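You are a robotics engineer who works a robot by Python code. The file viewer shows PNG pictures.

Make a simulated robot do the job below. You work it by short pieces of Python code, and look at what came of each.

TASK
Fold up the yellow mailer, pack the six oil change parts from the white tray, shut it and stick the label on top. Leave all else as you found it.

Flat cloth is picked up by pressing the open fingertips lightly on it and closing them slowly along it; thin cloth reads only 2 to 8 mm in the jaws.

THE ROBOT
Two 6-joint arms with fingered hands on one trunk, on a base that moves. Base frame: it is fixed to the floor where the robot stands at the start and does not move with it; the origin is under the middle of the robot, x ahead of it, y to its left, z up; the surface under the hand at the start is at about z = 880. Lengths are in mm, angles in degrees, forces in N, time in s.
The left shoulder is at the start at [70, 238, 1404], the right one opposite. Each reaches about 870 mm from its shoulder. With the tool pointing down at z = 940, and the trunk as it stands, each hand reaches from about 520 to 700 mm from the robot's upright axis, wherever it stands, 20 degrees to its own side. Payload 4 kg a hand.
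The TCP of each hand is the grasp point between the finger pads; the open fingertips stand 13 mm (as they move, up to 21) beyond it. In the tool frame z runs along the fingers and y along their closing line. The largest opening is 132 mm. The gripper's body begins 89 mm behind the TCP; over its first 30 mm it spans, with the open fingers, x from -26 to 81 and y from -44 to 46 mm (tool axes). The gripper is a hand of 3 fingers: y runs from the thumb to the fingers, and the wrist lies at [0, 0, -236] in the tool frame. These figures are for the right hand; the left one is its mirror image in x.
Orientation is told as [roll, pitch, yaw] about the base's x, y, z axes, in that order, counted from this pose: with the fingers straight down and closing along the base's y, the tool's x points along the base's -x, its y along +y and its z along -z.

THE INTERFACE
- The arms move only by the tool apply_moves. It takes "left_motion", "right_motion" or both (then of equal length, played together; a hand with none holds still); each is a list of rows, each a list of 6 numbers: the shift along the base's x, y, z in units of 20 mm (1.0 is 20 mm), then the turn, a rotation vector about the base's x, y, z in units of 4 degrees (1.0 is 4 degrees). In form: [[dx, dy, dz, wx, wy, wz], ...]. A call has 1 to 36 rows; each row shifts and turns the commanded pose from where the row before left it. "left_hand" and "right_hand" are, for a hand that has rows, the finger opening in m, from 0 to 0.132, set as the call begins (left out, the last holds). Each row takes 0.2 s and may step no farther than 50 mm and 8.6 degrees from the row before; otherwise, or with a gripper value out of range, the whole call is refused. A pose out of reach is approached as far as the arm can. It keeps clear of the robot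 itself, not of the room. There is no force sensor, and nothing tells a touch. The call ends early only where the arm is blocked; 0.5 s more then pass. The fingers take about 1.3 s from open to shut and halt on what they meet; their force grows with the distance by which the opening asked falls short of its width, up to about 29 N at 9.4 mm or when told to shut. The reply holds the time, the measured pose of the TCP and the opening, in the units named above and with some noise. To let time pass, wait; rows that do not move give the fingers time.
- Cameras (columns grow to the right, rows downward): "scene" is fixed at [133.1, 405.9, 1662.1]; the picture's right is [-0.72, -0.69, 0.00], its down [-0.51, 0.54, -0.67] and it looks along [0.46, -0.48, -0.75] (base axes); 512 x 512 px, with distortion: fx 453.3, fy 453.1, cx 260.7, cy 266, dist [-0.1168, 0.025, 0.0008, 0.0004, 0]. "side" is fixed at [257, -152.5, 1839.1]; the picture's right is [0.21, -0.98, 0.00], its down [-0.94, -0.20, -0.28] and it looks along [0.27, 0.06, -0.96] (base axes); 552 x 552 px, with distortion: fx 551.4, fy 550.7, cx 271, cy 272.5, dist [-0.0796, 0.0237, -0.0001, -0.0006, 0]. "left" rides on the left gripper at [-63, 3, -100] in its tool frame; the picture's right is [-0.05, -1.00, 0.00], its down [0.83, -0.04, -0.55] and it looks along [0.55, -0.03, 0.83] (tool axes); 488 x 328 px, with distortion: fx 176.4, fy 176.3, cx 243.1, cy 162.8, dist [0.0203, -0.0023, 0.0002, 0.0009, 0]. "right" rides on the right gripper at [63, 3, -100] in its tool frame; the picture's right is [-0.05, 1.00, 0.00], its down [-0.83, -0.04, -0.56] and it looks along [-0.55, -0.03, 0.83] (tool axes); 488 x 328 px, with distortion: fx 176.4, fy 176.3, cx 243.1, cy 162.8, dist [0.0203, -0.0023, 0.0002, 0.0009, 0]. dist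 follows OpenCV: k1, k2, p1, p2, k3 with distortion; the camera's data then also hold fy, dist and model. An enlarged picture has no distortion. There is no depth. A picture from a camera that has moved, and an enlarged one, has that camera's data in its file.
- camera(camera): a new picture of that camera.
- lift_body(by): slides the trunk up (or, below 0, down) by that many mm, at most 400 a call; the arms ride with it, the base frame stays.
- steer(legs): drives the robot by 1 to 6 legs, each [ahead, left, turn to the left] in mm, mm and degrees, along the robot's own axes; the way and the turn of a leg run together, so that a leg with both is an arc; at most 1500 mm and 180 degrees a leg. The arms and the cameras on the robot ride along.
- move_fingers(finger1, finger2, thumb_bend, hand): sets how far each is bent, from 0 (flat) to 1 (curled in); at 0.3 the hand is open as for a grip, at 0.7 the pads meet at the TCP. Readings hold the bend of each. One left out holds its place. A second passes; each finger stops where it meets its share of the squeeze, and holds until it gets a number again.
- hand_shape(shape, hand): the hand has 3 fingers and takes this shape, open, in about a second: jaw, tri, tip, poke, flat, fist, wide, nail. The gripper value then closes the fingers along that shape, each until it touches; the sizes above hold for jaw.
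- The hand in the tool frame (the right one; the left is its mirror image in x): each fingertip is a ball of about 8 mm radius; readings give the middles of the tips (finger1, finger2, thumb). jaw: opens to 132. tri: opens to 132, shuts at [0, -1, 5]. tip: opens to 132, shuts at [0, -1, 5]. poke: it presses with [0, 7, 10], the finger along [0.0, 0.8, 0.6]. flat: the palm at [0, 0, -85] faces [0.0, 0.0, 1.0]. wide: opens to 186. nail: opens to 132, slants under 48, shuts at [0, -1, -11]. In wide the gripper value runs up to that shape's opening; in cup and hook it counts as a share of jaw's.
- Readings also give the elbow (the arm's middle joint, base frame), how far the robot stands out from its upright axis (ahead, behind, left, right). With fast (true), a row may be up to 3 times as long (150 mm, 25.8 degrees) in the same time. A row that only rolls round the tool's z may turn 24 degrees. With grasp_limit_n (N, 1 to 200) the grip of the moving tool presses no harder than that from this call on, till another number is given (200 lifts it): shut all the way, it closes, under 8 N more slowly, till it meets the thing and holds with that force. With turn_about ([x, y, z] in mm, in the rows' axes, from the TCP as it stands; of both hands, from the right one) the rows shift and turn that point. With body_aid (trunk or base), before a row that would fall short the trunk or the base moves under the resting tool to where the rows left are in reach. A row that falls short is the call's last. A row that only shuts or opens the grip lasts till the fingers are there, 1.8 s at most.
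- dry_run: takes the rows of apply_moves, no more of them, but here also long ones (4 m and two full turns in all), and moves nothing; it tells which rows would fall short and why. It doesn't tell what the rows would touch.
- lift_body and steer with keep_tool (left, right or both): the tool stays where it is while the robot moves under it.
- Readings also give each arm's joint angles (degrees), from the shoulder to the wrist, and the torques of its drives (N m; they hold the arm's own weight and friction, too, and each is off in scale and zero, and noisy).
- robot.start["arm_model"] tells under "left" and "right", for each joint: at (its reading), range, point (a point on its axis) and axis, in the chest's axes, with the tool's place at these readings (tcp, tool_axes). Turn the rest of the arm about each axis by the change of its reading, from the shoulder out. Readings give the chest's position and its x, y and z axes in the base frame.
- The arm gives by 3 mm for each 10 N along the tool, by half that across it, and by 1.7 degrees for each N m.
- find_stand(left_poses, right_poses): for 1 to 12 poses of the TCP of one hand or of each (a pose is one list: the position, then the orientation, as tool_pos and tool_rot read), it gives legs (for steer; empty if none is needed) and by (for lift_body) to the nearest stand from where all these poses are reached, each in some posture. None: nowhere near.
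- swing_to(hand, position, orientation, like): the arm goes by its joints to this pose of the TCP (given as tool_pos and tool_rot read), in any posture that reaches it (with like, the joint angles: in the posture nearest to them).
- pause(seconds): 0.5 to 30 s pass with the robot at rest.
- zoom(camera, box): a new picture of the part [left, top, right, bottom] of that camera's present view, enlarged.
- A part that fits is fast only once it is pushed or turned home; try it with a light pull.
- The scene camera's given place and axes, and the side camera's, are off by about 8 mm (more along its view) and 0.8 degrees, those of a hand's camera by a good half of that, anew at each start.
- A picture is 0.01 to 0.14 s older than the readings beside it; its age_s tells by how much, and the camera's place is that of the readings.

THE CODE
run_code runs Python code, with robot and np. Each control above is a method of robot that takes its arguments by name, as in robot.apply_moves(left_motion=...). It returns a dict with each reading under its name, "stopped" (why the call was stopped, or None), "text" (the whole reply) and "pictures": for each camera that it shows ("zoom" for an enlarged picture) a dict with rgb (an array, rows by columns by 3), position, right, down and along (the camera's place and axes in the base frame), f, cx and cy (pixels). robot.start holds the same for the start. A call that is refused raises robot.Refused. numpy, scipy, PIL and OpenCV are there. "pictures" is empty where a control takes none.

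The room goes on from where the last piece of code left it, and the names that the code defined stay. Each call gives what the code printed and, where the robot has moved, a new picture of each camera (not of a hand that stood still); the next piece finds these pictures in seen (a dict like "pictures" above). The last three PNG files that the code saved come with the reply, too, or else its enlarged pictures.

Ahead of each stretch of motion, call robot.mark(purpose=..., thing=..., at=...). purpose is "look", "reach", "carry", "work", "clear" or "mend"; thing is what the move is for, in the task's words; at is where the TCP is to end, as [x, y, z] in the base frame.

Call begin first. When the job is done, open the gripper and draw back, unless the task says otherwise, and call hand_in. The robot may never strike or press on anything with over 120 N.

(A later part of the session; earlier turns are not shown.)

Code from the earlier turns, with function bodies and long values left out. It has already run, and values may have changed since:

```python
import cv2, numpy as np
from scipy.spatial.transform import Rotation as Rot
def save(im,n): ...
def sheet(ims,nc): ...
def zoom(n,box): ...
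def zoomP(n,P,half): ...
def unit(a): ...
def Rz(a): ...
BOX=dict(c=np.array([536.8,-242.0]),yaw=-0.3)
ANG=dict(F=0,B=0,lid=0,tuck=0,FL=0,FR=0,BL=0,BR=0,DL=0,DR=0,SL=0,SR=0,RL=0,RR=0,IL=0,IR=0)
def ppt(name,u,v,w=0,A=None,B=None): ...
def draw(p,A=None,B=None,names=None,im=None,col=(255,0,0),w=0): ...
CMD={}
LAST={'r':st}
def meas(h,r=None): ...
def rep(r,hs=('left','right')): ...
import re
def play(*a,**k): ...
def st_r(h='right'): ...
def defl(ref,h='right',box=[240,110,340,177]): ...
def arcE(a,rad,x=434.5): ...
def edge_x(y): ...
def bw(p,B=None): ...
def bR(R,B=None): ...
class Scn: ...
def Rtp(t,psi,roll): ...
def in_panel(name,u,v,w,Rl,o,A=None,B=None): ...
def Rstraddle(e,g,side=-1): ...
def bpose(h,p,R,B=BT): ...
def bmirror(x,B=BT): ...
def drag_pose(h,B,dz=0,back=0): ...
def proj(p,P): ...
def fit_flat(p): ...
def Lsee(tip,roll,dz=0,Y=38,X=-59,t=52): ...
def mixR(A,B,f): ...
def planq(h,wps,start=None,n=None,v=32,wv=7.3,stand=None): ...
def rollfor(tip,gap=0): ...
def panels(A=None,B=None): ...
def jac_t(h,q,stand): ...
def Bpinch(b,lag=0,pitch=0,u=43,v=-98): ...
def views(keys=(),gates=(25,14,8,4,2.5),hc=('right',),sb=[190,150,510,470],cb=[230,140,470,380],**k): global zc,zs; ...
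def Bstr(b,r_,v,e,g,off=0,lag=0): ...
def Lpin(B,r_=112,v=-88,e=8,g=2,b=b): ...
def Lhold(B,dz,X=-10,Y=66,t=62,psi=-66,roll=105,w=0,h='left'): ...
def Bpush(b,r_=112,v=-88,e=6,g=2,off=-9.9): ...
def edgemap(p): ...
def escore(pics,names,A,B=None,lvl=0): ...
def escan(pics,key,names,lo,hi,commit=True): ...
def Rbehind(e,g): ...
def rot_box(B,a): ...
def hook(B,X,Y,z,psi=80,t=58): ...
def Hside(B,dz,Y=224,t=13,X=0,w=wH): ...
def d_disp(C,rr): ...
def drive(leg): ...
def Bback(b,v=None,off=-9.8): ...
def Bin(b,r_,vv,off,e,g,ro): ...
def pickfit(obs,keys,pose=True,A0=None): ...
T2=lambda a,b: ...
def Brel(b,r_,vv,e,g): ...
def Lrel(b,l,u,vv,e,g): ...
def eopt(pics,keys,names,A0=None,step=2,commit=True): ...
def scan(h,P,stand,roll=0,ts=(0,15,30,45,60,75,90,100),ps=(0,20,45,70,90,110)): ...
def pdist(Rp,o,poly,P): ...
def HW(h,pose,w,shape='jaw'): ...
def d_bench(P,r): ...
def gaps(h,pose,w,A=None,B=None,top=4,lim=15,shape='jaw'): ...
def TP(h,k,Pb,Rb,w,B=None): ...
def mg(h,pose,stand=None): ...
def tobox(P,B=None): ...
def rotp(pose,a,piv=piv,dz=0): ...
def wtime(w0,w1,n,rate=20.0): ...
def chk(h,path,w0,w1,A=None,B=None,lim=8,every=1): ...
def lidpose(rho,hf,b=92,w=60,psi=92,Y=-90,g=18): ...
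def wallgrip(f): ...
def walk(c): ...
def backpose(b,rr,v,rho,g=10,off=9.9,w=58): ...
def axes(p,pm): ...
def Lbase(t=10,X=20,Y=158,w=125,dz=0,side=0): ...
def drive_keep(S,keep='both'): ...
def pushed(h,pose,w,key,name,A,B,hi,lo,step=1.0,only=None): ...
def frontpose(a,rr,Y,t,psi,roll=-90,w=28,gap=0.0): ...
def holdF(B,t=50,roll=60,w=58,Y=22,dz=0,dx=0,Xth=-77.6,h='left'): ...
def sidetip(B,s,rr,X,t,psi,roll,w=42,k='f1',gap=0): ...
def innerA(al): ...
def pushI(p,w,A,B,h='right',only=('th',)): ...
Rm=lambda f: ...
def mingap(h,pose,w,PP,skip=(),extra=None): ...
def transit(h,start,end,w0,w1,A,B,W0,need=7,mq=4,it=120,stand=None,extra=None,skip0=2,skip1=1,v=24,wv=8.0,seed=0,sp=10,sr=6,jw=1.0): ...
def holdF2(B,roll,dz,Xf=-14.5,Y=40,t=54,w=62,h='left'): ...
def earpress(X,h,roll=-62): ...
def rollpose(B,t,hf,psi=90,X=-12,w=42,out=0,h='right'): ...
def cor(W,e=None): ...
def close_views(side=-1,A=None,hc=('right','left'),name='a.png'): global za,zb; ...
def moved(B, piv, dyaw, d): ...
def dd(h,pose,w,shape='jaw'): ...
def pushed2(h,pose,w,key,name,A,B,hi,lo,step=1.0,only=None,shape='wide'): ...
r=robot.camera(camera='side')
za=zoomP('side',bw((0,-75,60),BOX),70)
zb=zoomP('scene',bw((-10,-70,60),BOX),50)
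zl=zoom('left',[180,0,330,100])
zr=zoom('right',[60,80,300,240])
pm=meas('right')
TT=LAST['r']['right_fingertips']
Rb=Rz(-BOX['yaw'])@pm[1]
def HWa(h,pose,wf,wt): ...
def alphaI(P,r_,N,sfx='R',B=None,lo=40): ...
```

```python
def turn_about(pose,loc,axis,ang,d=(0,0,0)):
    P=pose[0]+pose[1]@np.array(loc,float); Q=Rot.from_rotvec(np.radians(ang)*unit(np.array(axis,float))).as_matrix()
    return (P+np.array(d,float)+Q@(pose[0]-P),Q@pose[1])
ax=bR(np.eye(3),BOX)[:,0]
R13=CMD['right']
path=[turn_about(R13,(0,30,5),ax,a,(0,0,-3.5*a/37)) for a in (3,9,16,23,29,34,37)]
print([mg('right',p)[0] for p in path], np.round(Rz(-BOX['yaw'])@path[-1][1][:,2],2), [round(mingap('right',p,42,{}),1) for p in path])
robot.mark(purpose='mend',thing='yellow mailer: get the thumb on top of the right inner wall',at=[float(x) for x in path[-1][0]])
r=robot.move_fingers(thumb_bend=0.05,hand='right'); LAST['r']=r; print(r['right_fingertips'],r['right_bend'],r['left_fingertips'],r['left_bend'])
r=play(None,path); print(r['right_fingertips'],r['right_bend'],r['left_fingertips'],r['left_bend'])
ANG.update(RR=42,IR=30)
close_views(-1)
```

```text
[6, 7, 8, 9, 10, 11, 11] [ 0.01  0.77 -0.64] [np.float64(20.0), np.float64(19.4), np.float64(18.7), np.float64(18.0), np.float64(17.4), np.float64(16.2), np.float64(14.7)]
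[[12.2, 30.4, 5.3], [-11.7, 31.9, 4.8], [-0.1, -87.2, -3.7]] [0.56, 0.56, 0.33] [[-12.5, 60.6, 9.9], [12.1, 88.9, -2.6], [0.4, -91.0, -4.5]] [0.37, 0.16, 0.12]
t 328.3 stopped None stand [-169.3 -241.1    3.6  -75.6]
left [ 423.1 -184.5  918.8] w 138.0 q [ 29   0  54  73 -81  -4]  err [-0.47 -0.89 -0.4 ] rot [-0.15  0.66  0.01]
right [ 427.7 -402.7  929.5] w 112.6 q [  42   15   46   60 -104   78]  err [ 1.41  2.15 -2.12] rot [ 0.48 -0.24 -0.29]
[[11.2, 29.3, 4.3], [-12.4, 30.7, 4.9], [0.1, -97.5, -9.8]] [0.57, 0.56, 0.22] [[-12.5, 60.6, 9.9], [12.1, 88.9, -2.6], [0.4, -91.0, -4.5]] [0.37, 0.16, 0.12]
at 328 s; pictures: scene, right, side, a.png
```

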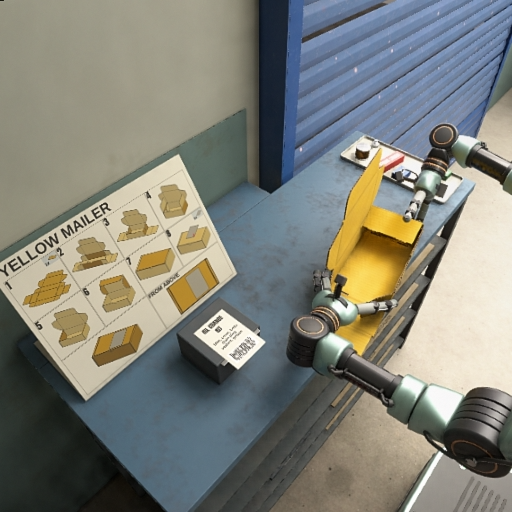

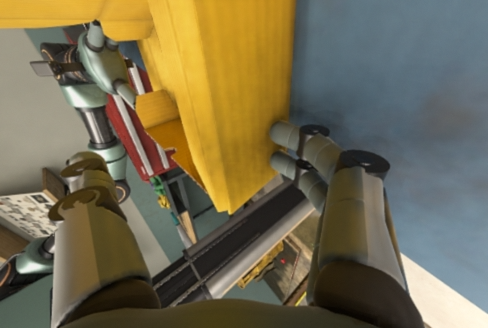

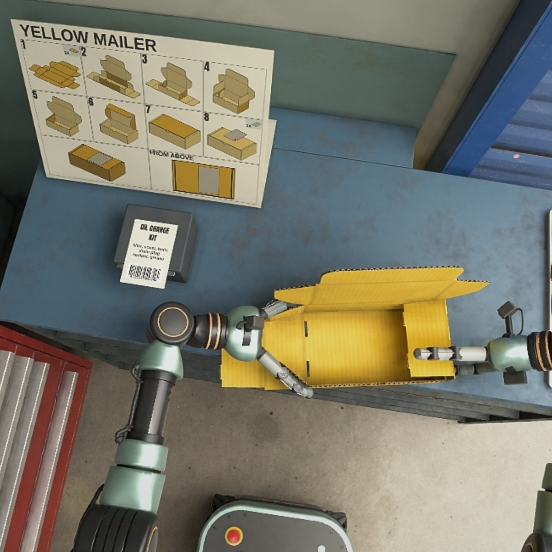

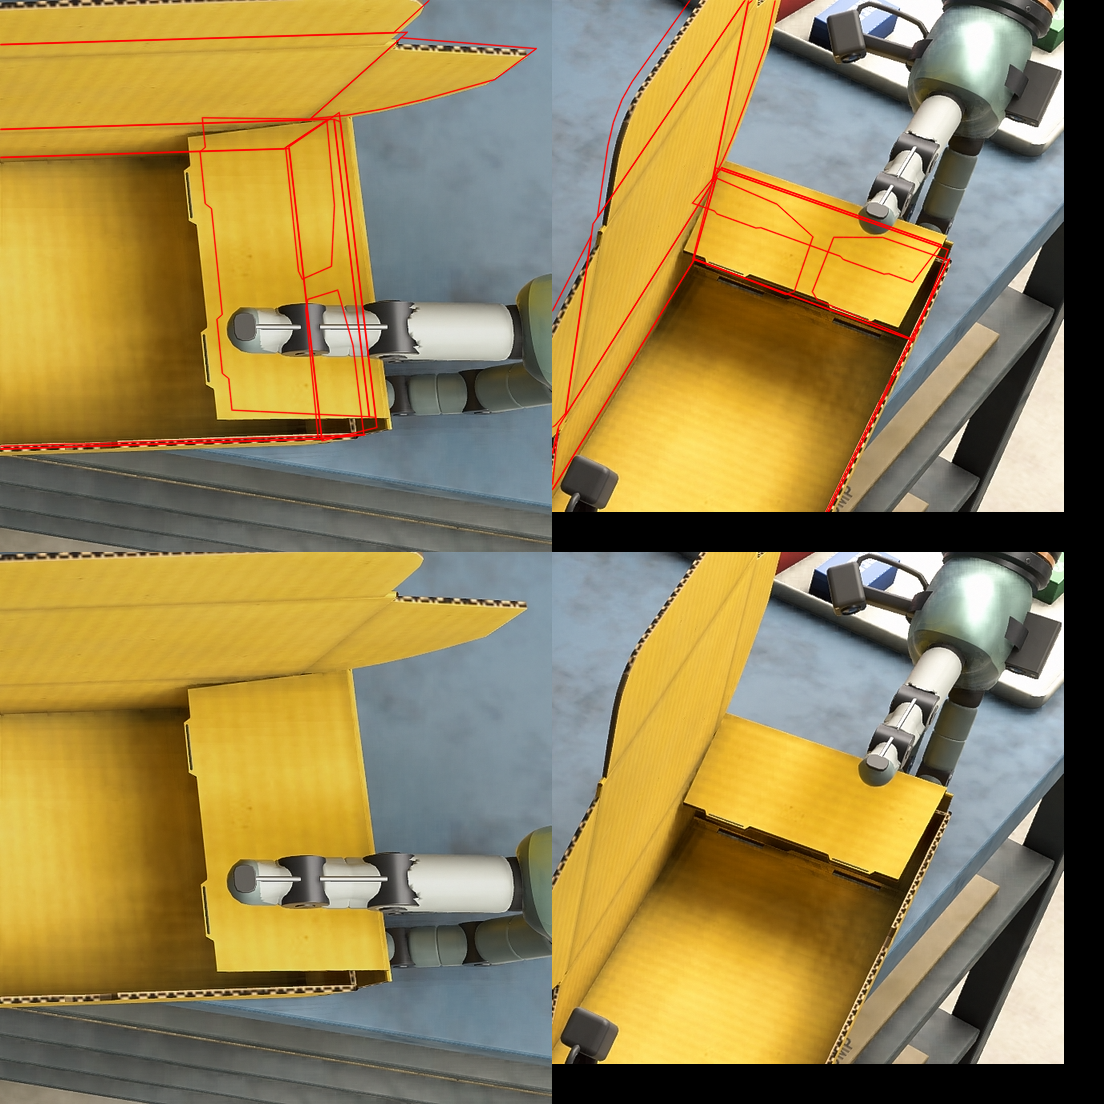

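```python
za0,zb0=za,zb
views(('F','B'),hc=('left',),sb=[200,180,520,460],cb=[250,120,470,380])
for v in (60.7,-60.7): print(v,np.round(tobox(ppt('IR',66.8,v))))
obs=[(za0,'IR',66.8,-60.7,(217,419)),(za0,'IR',66.8,60.7,(189,137)),(za0,'SR',69.5,-67.4,(390,429)),(zb0,'IR',66.8,-60.7,(350,327)),(zb0,'IR',66.8,60.7,(132,250))]
pickfit(obs,('SR','IR'),pose=False,A0={'RR':55})
ANG['RR']=55
pm=meas('right'); TT=LAST['r']['right_fingertips']
for k,t in zip(('f1','f2','th'),TT): print(k,np.round(tobox(pm[0]+pm[1]@np.array(t)),1))
pm=meas('left'); TT=LAST['r']['left_fingertips']
for k,t in zip(('f1','f2','th'),TT): print('L',k,np.round(tobox(pm[0]+pm[1]@np.array(t)),1))
zl=zoom('left',[170,0,340,110]); zr=zoom('right',[130,20,370,230])
save(sheet([draw(za0),draw(zb0),zl['rgb'],zr['rgb']],2),'b.png')
```

```text
box [ 435.78 -291.77   14.32] {'F': (246.0, 58), 'B': (91.8, 0)} n 411 rms 1.01
60.7 [ 61. -49.  99.]
-60.7 [-61. -49.  99.]
[ 435.8 -291.8   14.3] {'SR': 83.2, 'IR': 50.6} res 2.4
f1 [ -25.2 -121.3   23.8]
f2 [ -48.9 -120.7   22.8]
th [-31.2 -51.  130.7]
L f1 [74.2 90.8 46.7]
L f2 [103.2 108.9  26.8]
L th [-76.4 115.9  40.7]
at 328 s; pictures: a.png, b.png
```

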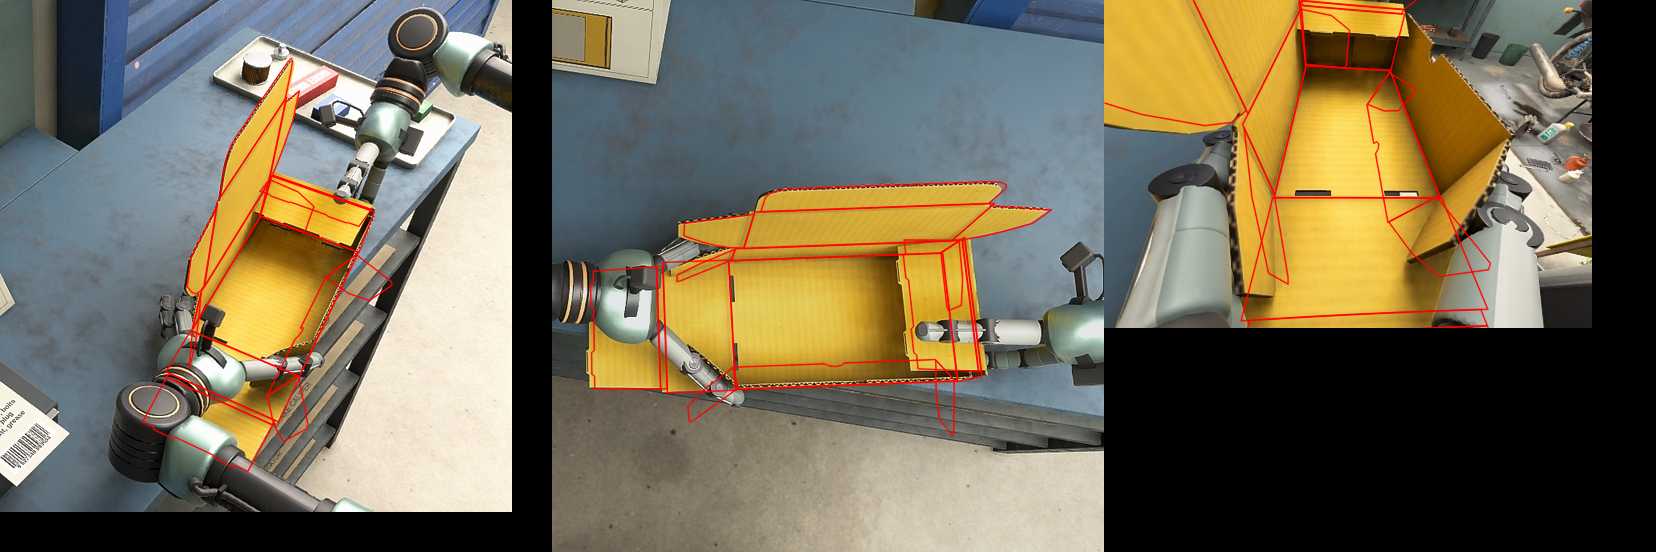

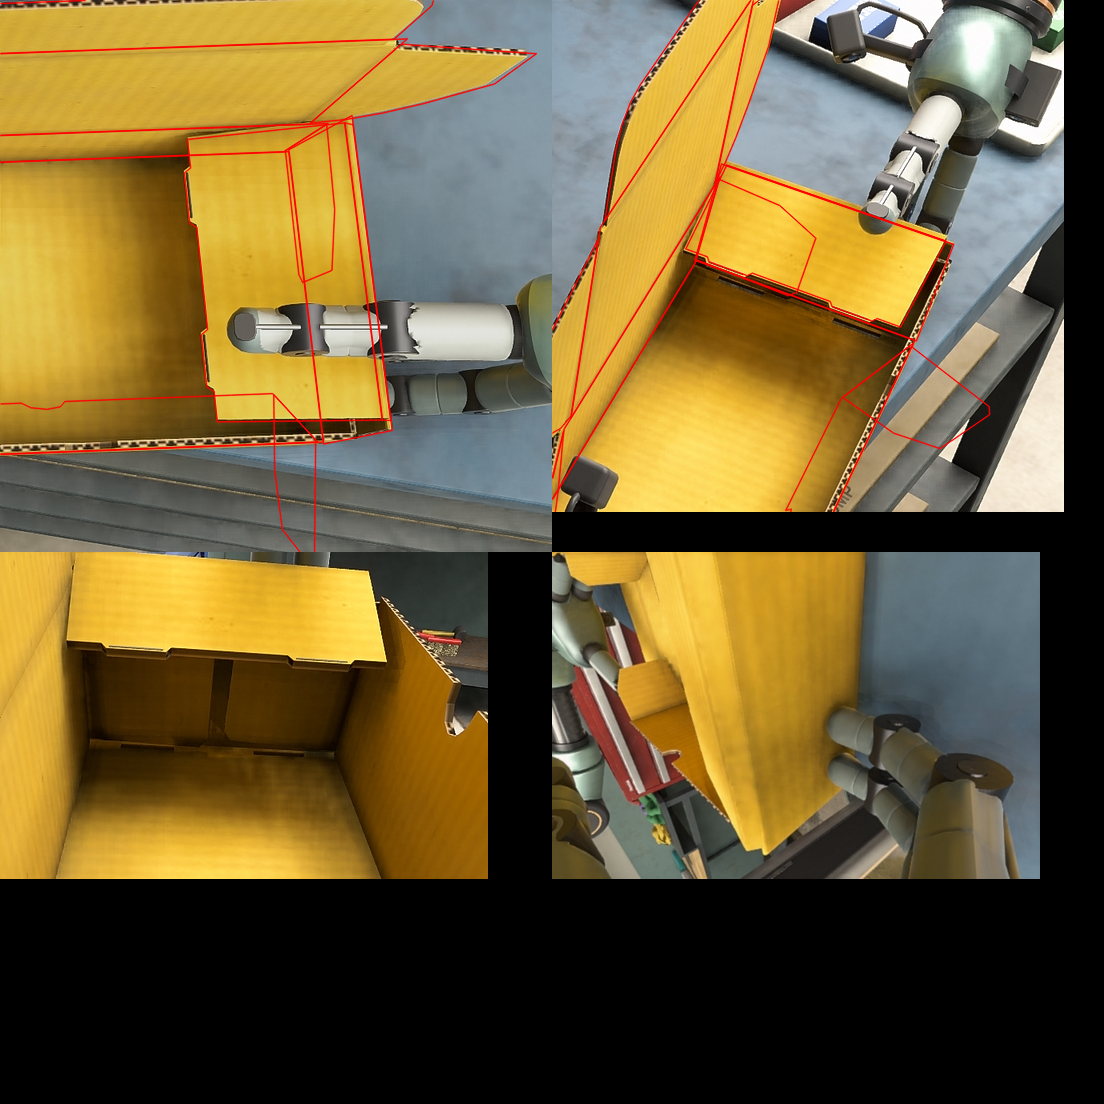

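```python
ANG.update(F=88,B=91.5)
robot.mark(purpose='work',thing='yellow mailer: roll the right inner wall down',at=[float(x) for x in R13[0]])
r=robot.move_fingers(thumb_bend=0.53,hand='right'); rep(r); print(r['right_fingertips'],r['right_bend'],r['left_fingertips'],r['left_bend'])
pm=meas('right')
for k,t in zip(('f1','f2','th'),r['right_fingertips']): print(k,np.round(tobox(pm[0]+pm[1]@np.array(t)),1))
close_views(-1)
```

```text
t 329.5 stopped None stand [-169.3 -241.1    3.6  -75.6]
left [ 423.  -184.3  918.7] w 138.0 q [ 29   0  53  73 -81  -4]  err [-0.57 -0.69 -0.5 ] rot [-0.15  0.66  0.01]
right [ 427.2 -402.5  929.1] w 69.1 q [  42   15   47   60 -104   78]  err [ 0.91  2.35 -2.52] rot [ 0.32  0.03 -0.28]
[[11.5, 29.3, 5.3], [-12.4, 30.7, 4.9], [0.0, -54.0, 7.7]] [0.57, 0.56, 0.53] [[-12.5, 60.6, 9.9], [12.1, 88.9, -2.6], [0.4, -91.0, -4.5]] [0.37, 0.16, 0.12]
f1 [ -25.5 -120.3   22.7]
f2 [ -49.4 -120.4   22.5]
th [-33.  -64.8  85.5]
at 330 s; pictures: scene, right, side, a.png
```

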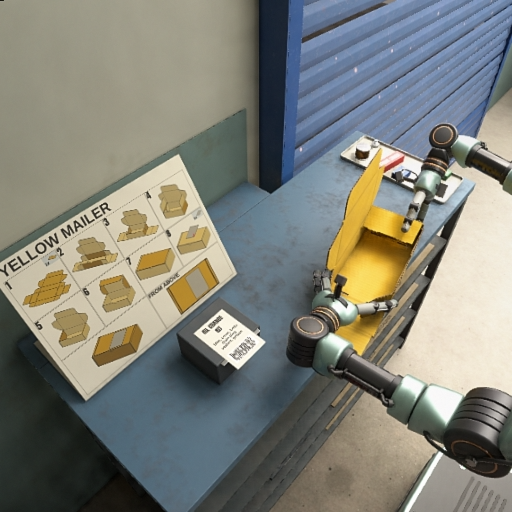

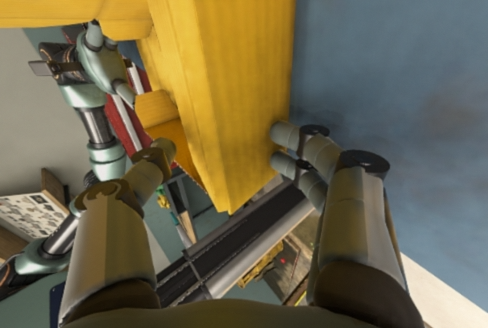

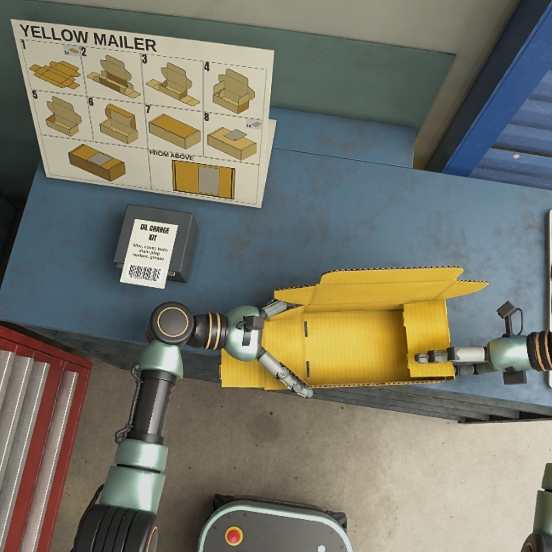

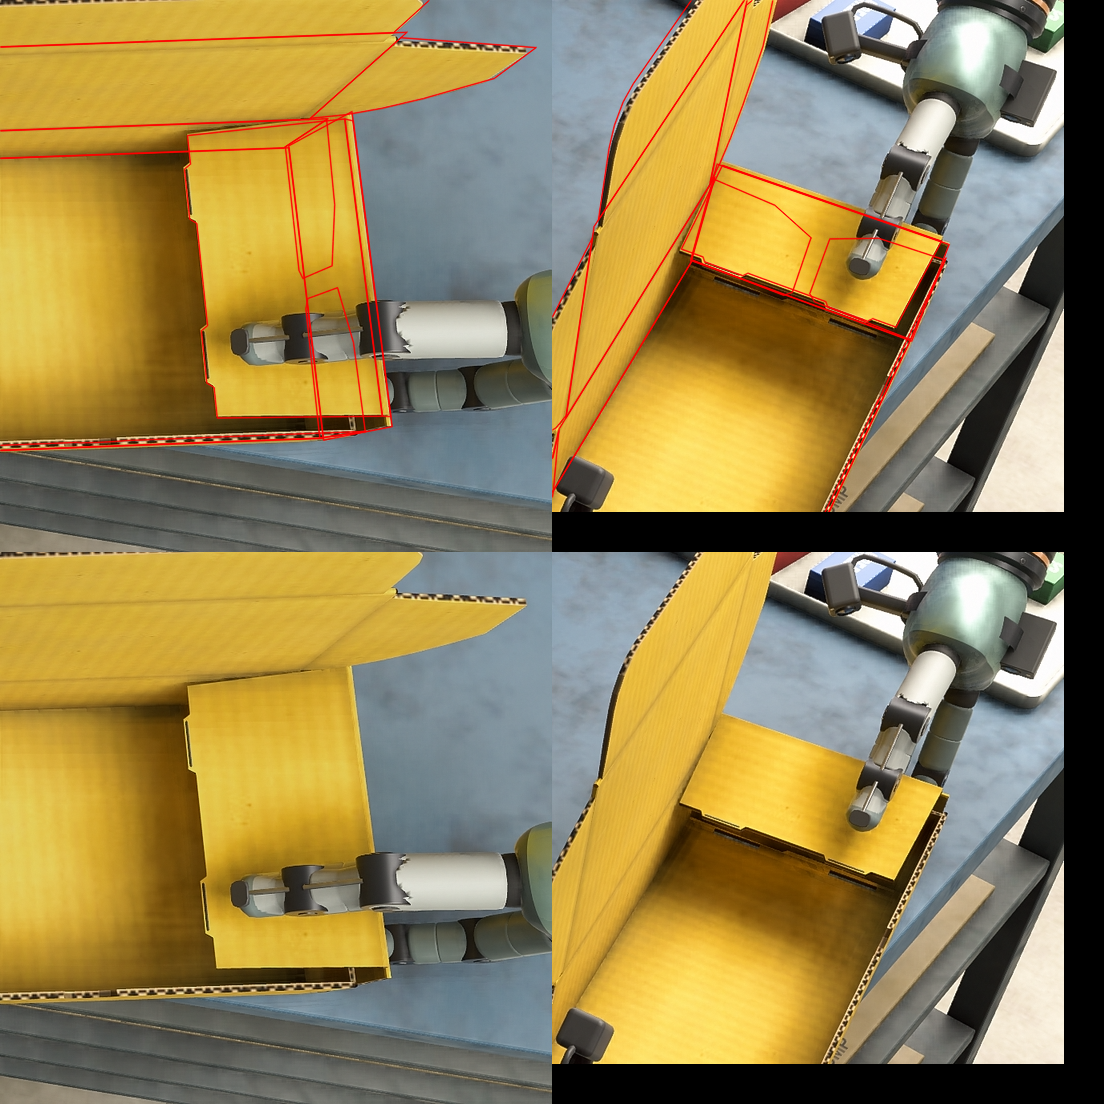

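```python
ay=bR(np.eye(3),BOX)[:,1]
R50=CMD['right']
path=[turn_about(R50,(0,30,5),ax,-a,ay*1.5*a/21+[0,0,3*a/21]) for a in (3,10,17,21)]
r=play(None,path,quiet=True)
pm=meas('right')
for k,t in zip(('f1','f2','th'),r['right_fingertips']): print(k,np.round(tobox(pm[0]+pm[1]@np.array(t)),1))
r=robot.move_fingers(thumb_bend=0.85,hand='right'); rep(r); print(r['right_fingertips'],r['right_bend'],r['left_fingertips'],r['left_bend'])
print([l for l in r['text'].split('\n') if not re.match(r'(time_s|left_|right_|trunk travel|robot x|stands out|chest )',l)])
pm=meas('right')
for k,t in zip(('f1','f2','th'),r['right_fingertips']): print(k,np.round(tobox(pm[0]+pm[1]@np.array(t)),1))
ANG.update(SR=90,RR=80,IR=80)
close_views(-1)
```

```text
f1 [ -23.9 -119.1   27.3]
f2 [ -48.3 -117.7   27.3]
th [-32.7 -52.7  63.2]
t 332.2 stopped None stand [-169.3 -241.1    3.6  -76.1]
left [ 422.  -182.1  919.7] w 145.5 q [ 29   0  53  73 -81  -5]  err [-1.57  1.51  0.5 ] rot [-0.13  0.6  -0.3 ]
right [ 426.8 -390.5  927.3] w 42.0 q [  36    8   67   37 -107   87]  err [ 2.9   4.79 -0.05] rot [ 0.67 -0.23 -0.19]
[[12.0, 30.7, 5.4], [-11.8, 31.9, 6.4], [0.2, -25.4, 6.1]] [0.56, 0.56, 0.63] [[-12.2, 75.9, 3.3], [12.1, 72.8, 7.3], [-0.4, -83.5, 1.4]] [0.28, 0.3, 0.16]
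[]
f1 [ -22.4 -118.    27.2]
f2 [ -46.2 -117.4   25.8]
th [-31.6 -68.4  54.3]
at 332 s; pictures: scene, right, left, side, a.png
```

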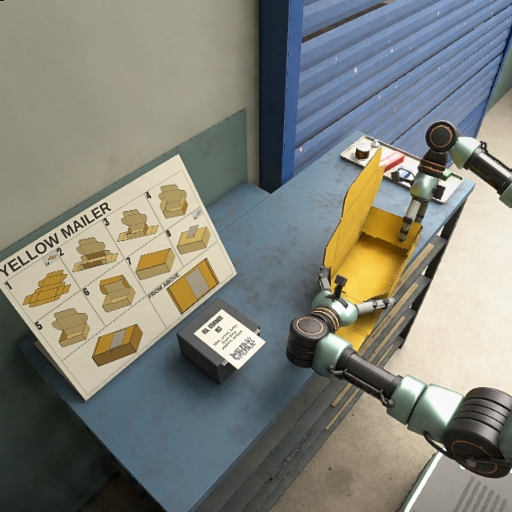

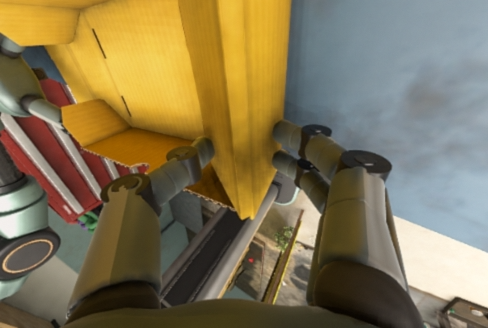

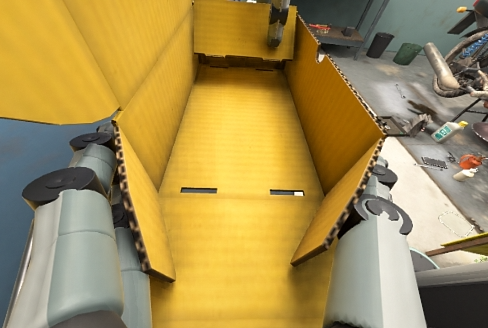

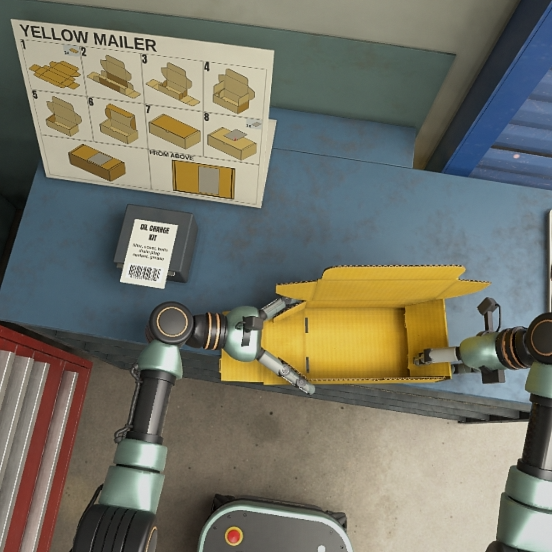

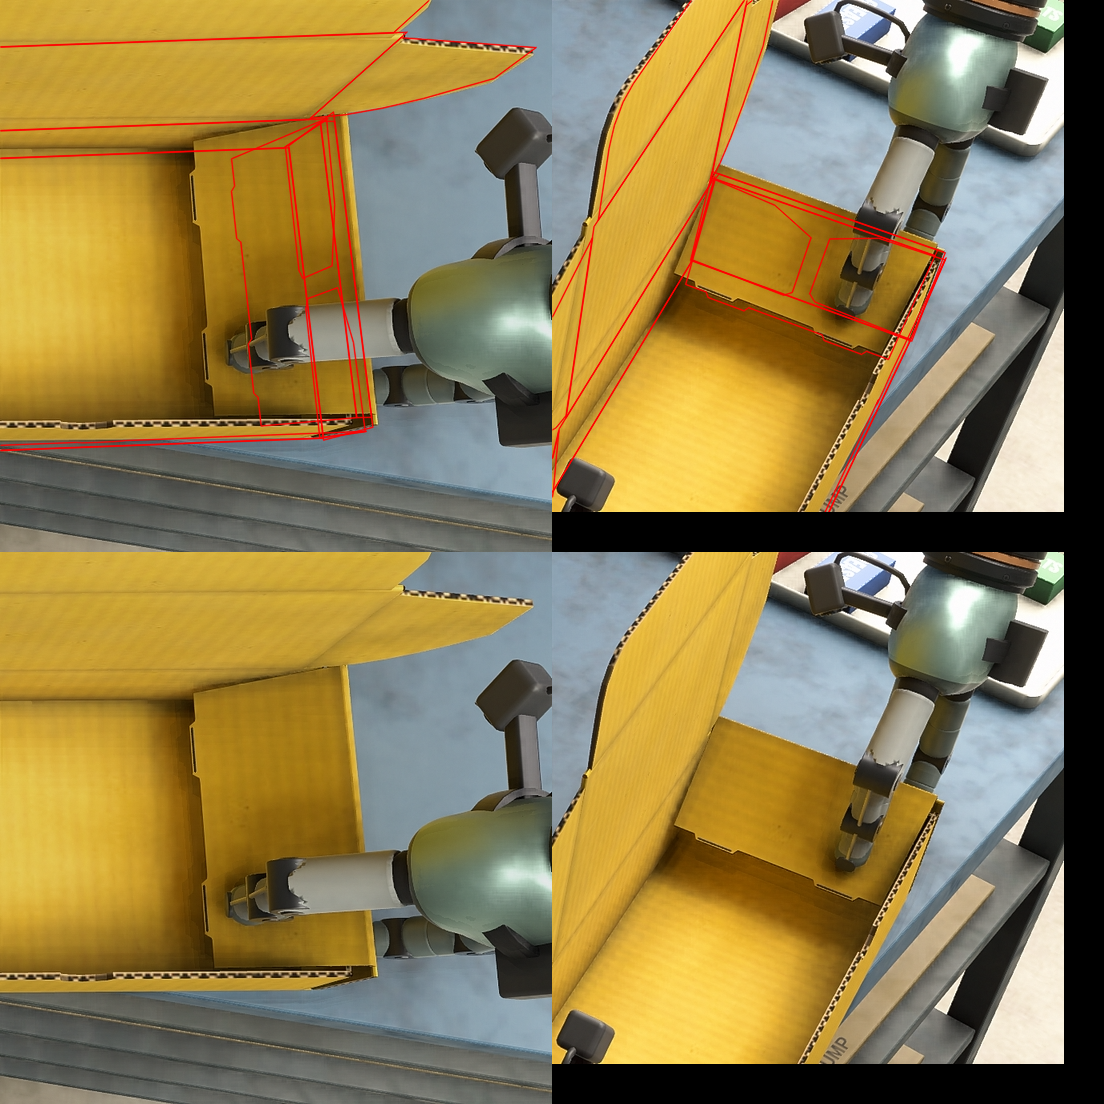

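```python
for k in range(2):
    r=robot.pause(seconds=1.0); LAST['r']=r; print(r['time_s'],r['right_fingertips'],r['right_bend'],r['left_fingertips'],r['left_bend'],r['right_tool_pos'],r['right_joint torques'])
```

```text
333.2 [[12.0, 30.7, 5.4], [-11.8, 31.9, 6.4], [0.2, -25.4, 6.1]] [0.56, 0.56, 0.63] [[-12.2, 75.9, 3.3], [12.1, 72.8, 7.3], [-0.4, -83.5, 1.4]] [0.28, 0.3, 0.16] [426.9, -390.6, 927.4] [17.24, 1.59, 1.11, 4.29, 0.12, -0.01, 0.13]
334.2 [[12.0, 30.7, 5.4], [-11.8, 31.9, 6.4], [0.2, -25.4, 6.1]] [0.56, 0.56, 0.63] [[-12.2, 75.9, 3.3], [12.1, 72.8, 7.3], [-0.4, -83.5, 1.4]] [0.28, 0.3, 0.16] [426.9, -390.6, 927.4] [17.42, 1.37, 0.96, 4.5, 0.14, -0.05, 0.13]
at 334 s; pictures: scene, side
```

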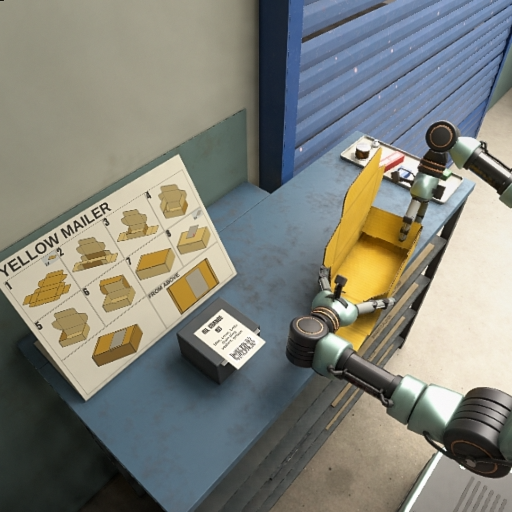

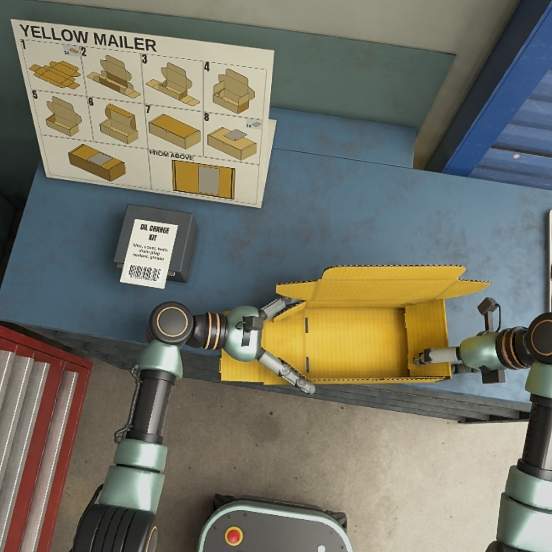

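```python
ANG.update(F=90,B=91,IR=50,RR=75,BL=30,FL=30)
views(('B',),hc=('left',),sb=[200,180,520,460],cb=[250,120,470,380])
pl_=zoom('left',[60,0,440,300])
save(sheet([draw(pl_),draw(zoomP('side',bw((0,0,40)),90))],2),'b.png')
pm=meas('left')
for k,t in zip(('f1','f2','th'),LAST['r']['left_fingertips']): print('L',k,np.round(tobox(pm[0]+pm[1]@np.array(t)),1))
pm=meas('right')
for k,t in zip(('f1','f2','th'),LAST['r']['right_fingertips']): print('R',k,np.round(tobox(pm[0]+pm[1]@np.array(t)),1))
```

```text
box [ 438.48 -287.73   12.62] {'B': (91.8, 3)} n 525 rms 0.84
L f1 [82.8 97.8 49.3]
L f2 [ 79.5 101.6  25. ]
L th [-76.5 107.2  40.3]
R f1 [ -22.4 -122.1   27.3]
R f2 [ -46.2 -122.2   25.9]
R th [-33.1 -72.8  54.4]
at 334 s; pictures: a.png, b.png
```

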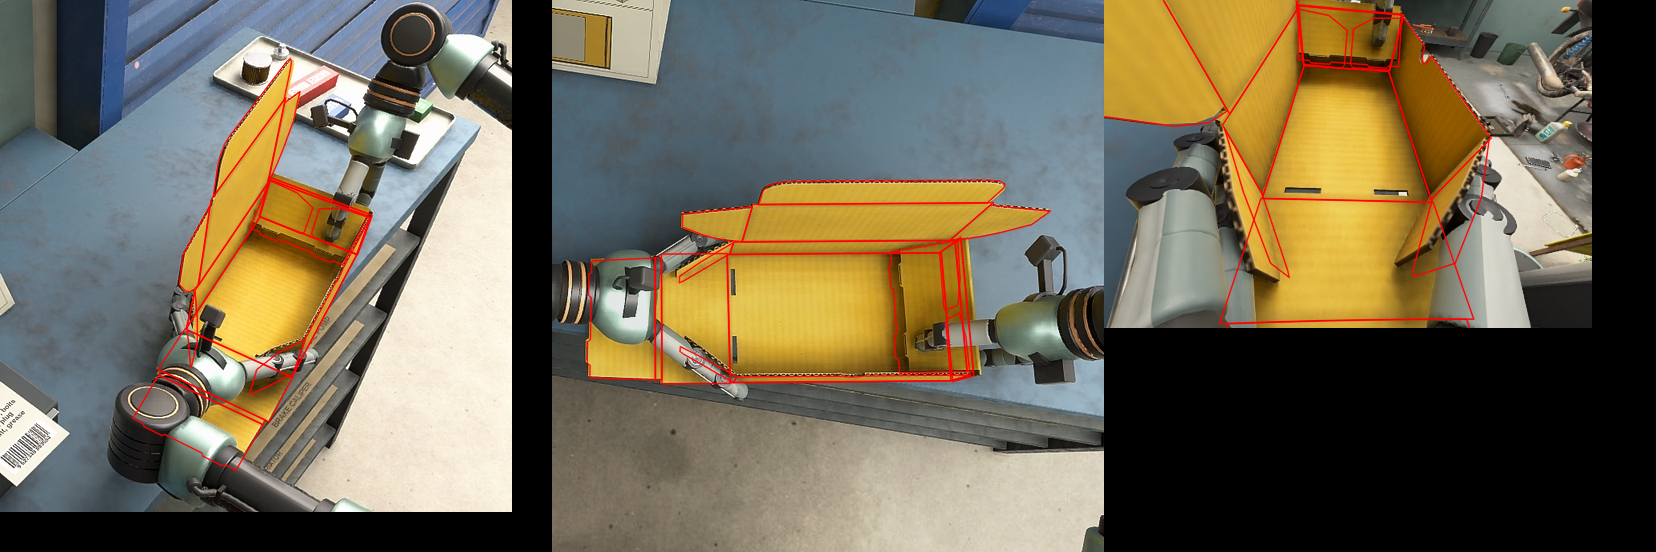

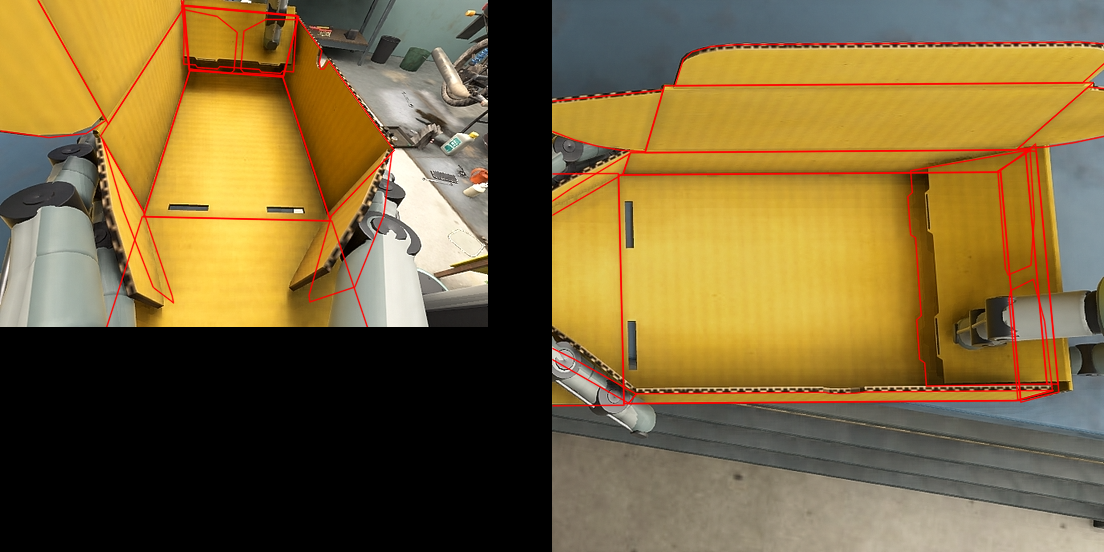

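```python
ax=bR(np.eye(3),BOX)[:,0]; ay=bR(np.eye(3),BOX)[:,1]
R29=CMD['right']; print(np.round(Rz(-BOX['yaw'])@R29[1],2))
path=[turn_about(R29,(0,30,5),ax,-a,ay*3.5*min(1,a/10)+[0,0,3*a/21]) for a in (3,9,15,19,21)]
print([mg('right',p) for p in path],gaps('right',path[-1],42,ANG,BOX,6,15))
r=play(None,path); print(r['right_fingertips'],r['right_bend'],r['left_fingertips'],r['left_bend'])
views(('B',),hc=('left',),sb=[200,180,520,460],cb=[250,120,470,380])
pm=meas('right')
for k,t in zip(('f1','f2','th'),r['right_fingertips']): print(k,np.round(tobox(pm[0]+pm[1]@np.array(t)),1))
ANG.update(SR=90,RR=80,IR=65)
close_views(-1)
```

```text
[[ 1.   -0.02 -0.  ]
 [-0.02 -0.87  0.48]
 [-0.01 -0.48 -0.87]]
[(7, [37, 7, 67, 32, -108, 87]), (6, [36, 4, 70, 24, -109, 87]), (5, [36, 0, 72, 15, -109, 87]), (5, [35, -2, 73, 9, -109, 86]), (5, [35, -3, 73, 6, -109, 86])] [(-8.2, 'IR', 'thtip', 54, -37), (-1.6, 'SR', 'f2tip', 30, -50), (0.9, 'FR', 'f2tip', 16, -30), (9.5, 'F', 'f2tip', 30, 121)]
t 335.6 stopped None stand [-169.2 -241.2    3.6  -75.3]
left [ 421.9 -182.3  919.9] w 145.4 q [ 30   0  53  73 -81  -5]  err [-1.67  1.31  0.7 ] rot [-0.13  0.6  -0.4 ]
right [ 424.  -383.7  926.8] w 42.0 q [  34   -2   76    7 -110   86]  err [2.   3.1  6.24] rot [ 1.19 -0.75  0.29]
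[[12.1, 32.6, 4.9], [-12.8, 33.7, 5.7], [0.1, -22.3, 4.8]] [0.55, 0.54, 0.63] [[-12.2, 75.9, 3.3], [12.1, 72.8, 7.3], [-0.4, -83.5, 1.4]] [0.28, 0.29, 0.16]
box [ 439.04 -290.79   12.71] {'B': (81.8, 0)} n 422 rms 1.09
f1 [ -23.4 -118.9   36.8]
f2 [ -48.3 -119.5   35.5]
th [-34.6 -64.6  45.3]
at 336 s; pictures: scene, right, side, a.png
```

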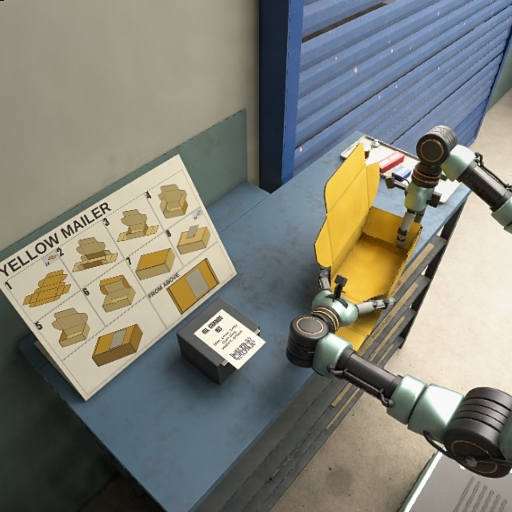

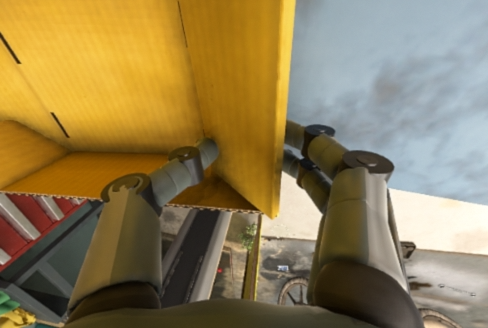

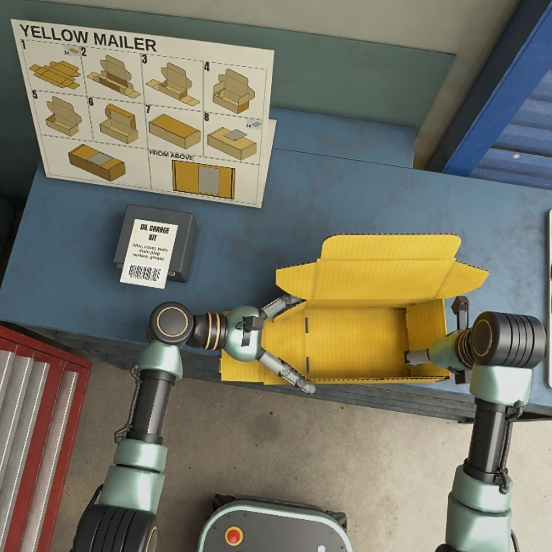

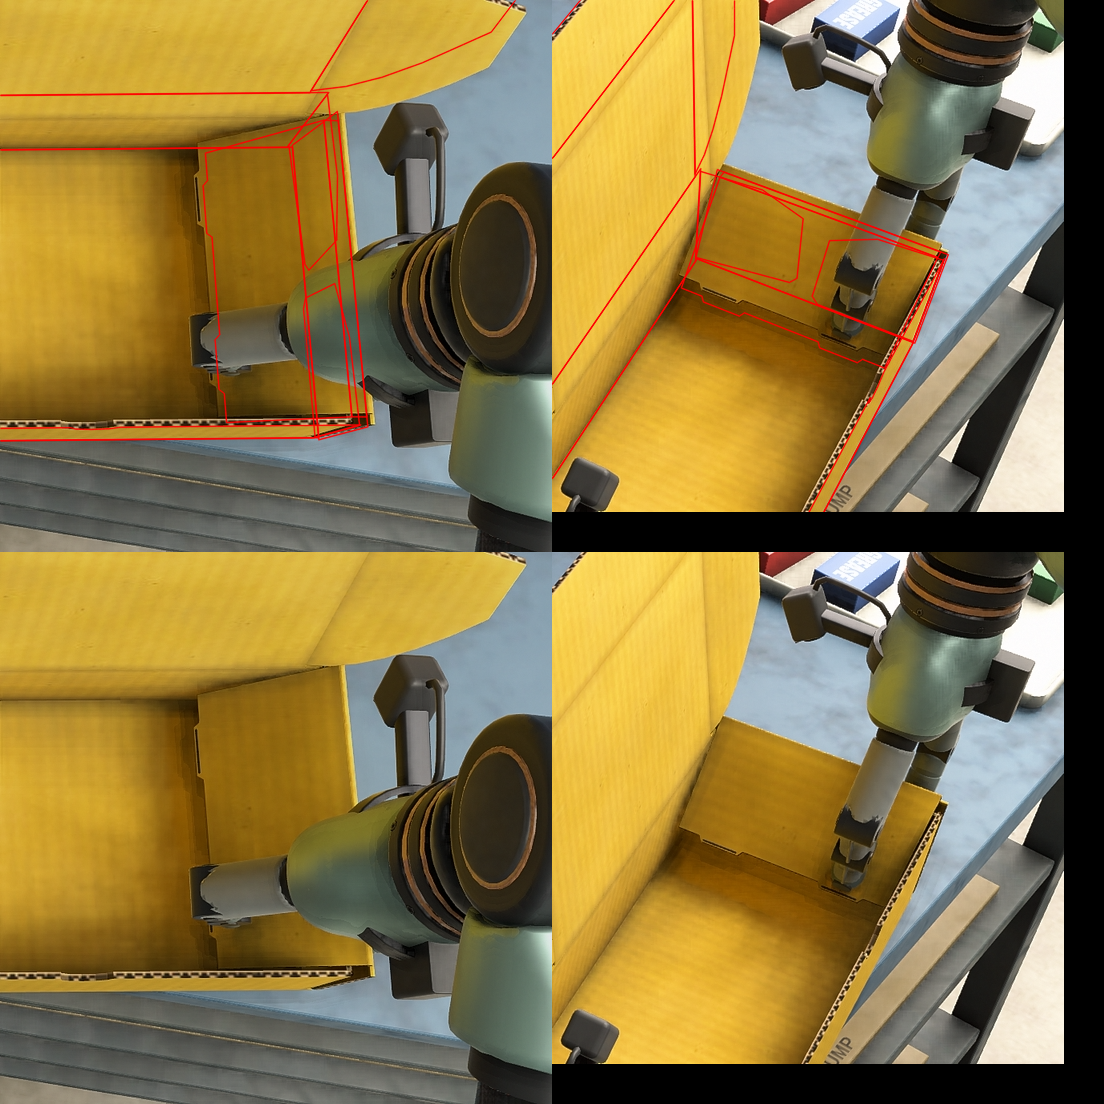

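```python
ANG.update(B=91,lid=-15)
ims=[zoomP('side',bw((62,-108,70)),22)['rgb'],zoomP('side',bw((-62,-108,70)),22)['rgb'],zoom('right',[220,160,310,240])['rgb'],
     zoomP('scene',bw((62,-108,70)),20)['rgb'],zoomP('scene',bw((-62,-108,70)),20)['rgb'],zoom('left',[175,0,325,100])['rgb']]
save(sheet(ims,3),'a.png')
print(LAST['r']['right_joint torques'])
```

```text
[10.63, -2.98, 1.35, 0.22, 0.13, -0.79, 0.01]
at 336 s; pictures: a.png
```

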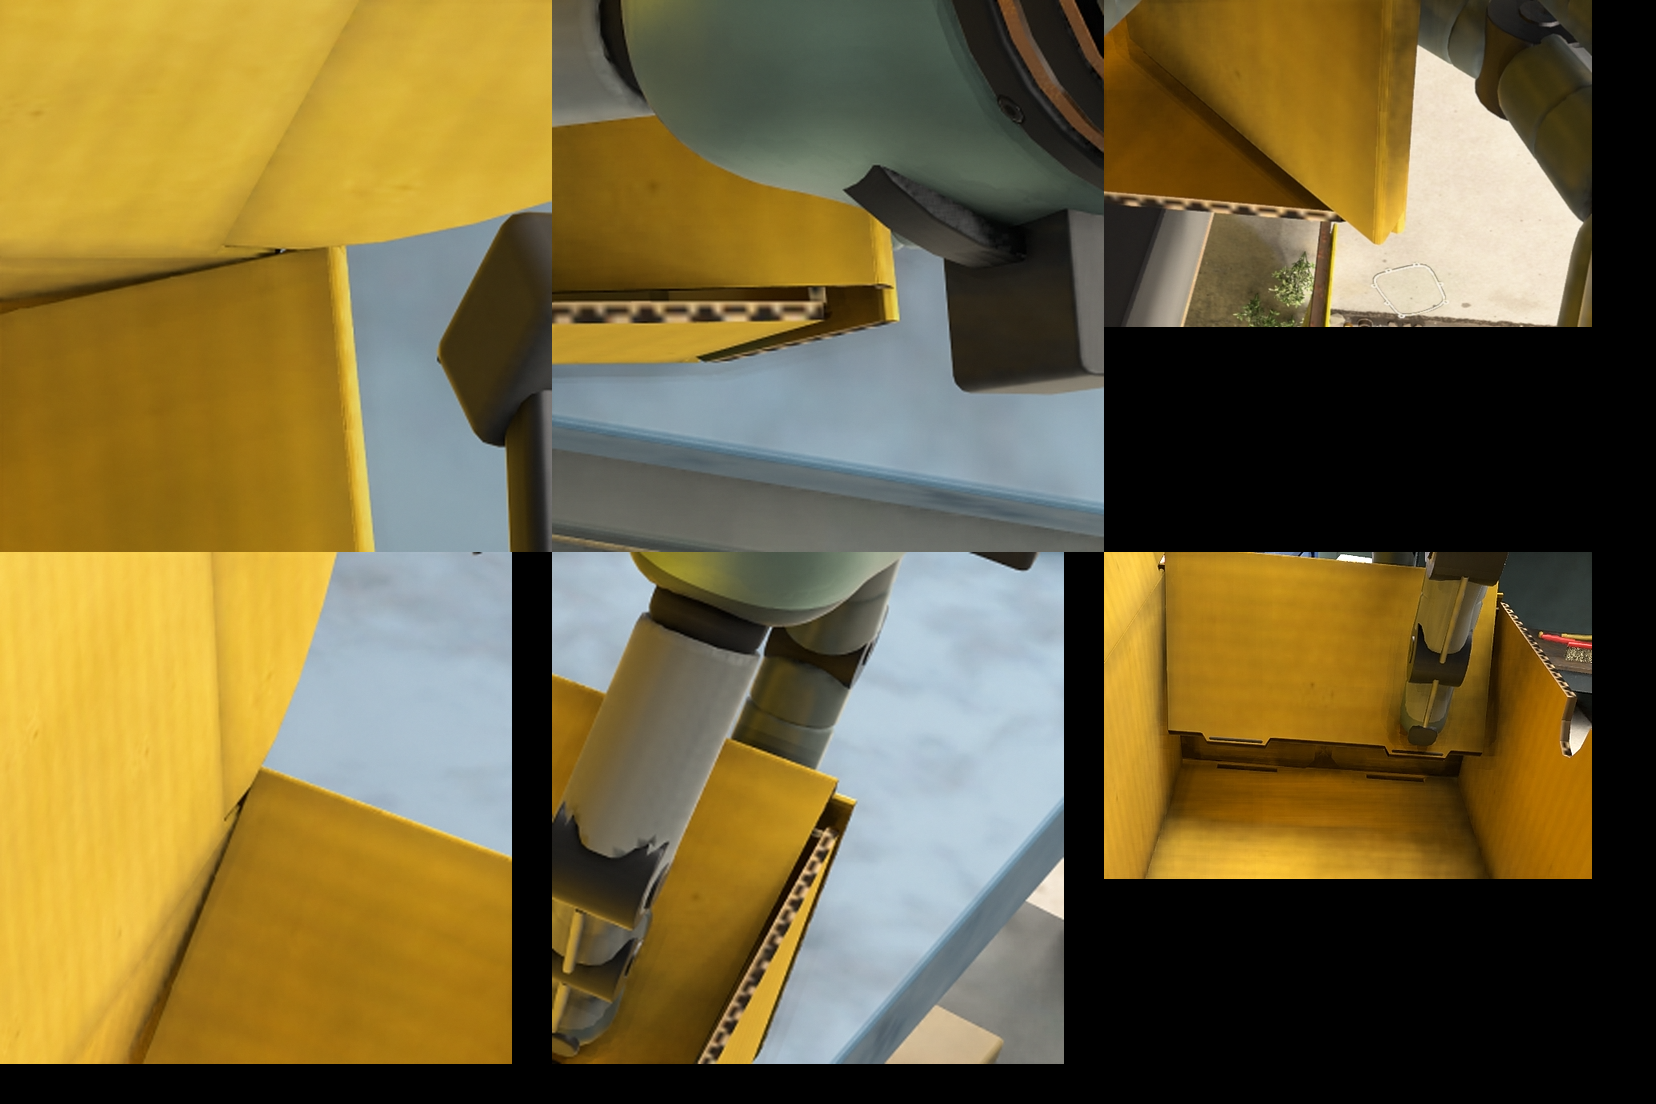

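```python
ax=bR(np.eye(3),BOX)[:,0]; ay=bR(np.eye(3),BOX)[:,1]; az=np.array([0,0,1.])
P=CMD['right']
path=[(P[0]+ay*a+az*b,P[1]) for a,b in ((3,3),(6,5),(7.5,5))]
robot.mark(purpose='mend',thing='yellow mailer: push the right side wall in so the inner wall clears the ears',at=[float(x) for x in path[-1][0]])
r=play(None,path); print(r['right_fingertips'],r['right_bend'],r['left_fingertips'],r['right_joint torques'])
def corner_views(s=-1,name='a.png'):
    ims=[zoomP('side',bw((62,s*108,70)),22)['rgb'],zoomP('side',bw((-62,s*108,70)),22)['rgb'],zoom('right' if s<0 else 'left',[150,100,330,240])['rgb'],
     zoomP('scene',bw((62,s*108,70)),20)['rgb'],zoomP('scene',bw((-62,s*108,70)),20)['rgb'],zoom('left' if s<0 else 'right',[175,0,325,100])['rgb']]
    save(sheet(ims,3),name)
corner_views()
```

```text
t 336.5 stopped None stand [-169.3 -241.1    3.6  -75.9]
left [ 421.9 -181.7  919. ] w 145.7 q [ 30   0  53  73 -81  -5]  err [-1.67  1.91 -0.2 ] rot [-0.14  0.63 -0.8 ]
right [ 422.9 -380.3  926.7] w 42.6 q [  34   -3   76    6 -111   86]  err [ 2.55 -0.81  1.14] rot [ 0.83 -0.52  0.08]
[[12.6, 34.8, 4.8], [-12.2, 35.6, 5.9], [0.1, -22.3, 4.8]] [0.54, 0.53, 0.64] [[-12.2, 75.9, 3.3], [12.1, 72.8, 7.3], [-0.2, -84.4, 0.6]] [14.94, -7.16, 1.04, 4.35, 0.95, -0.32, 0.14]
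at 336 s; pictures: scene, right, side, a.png
```

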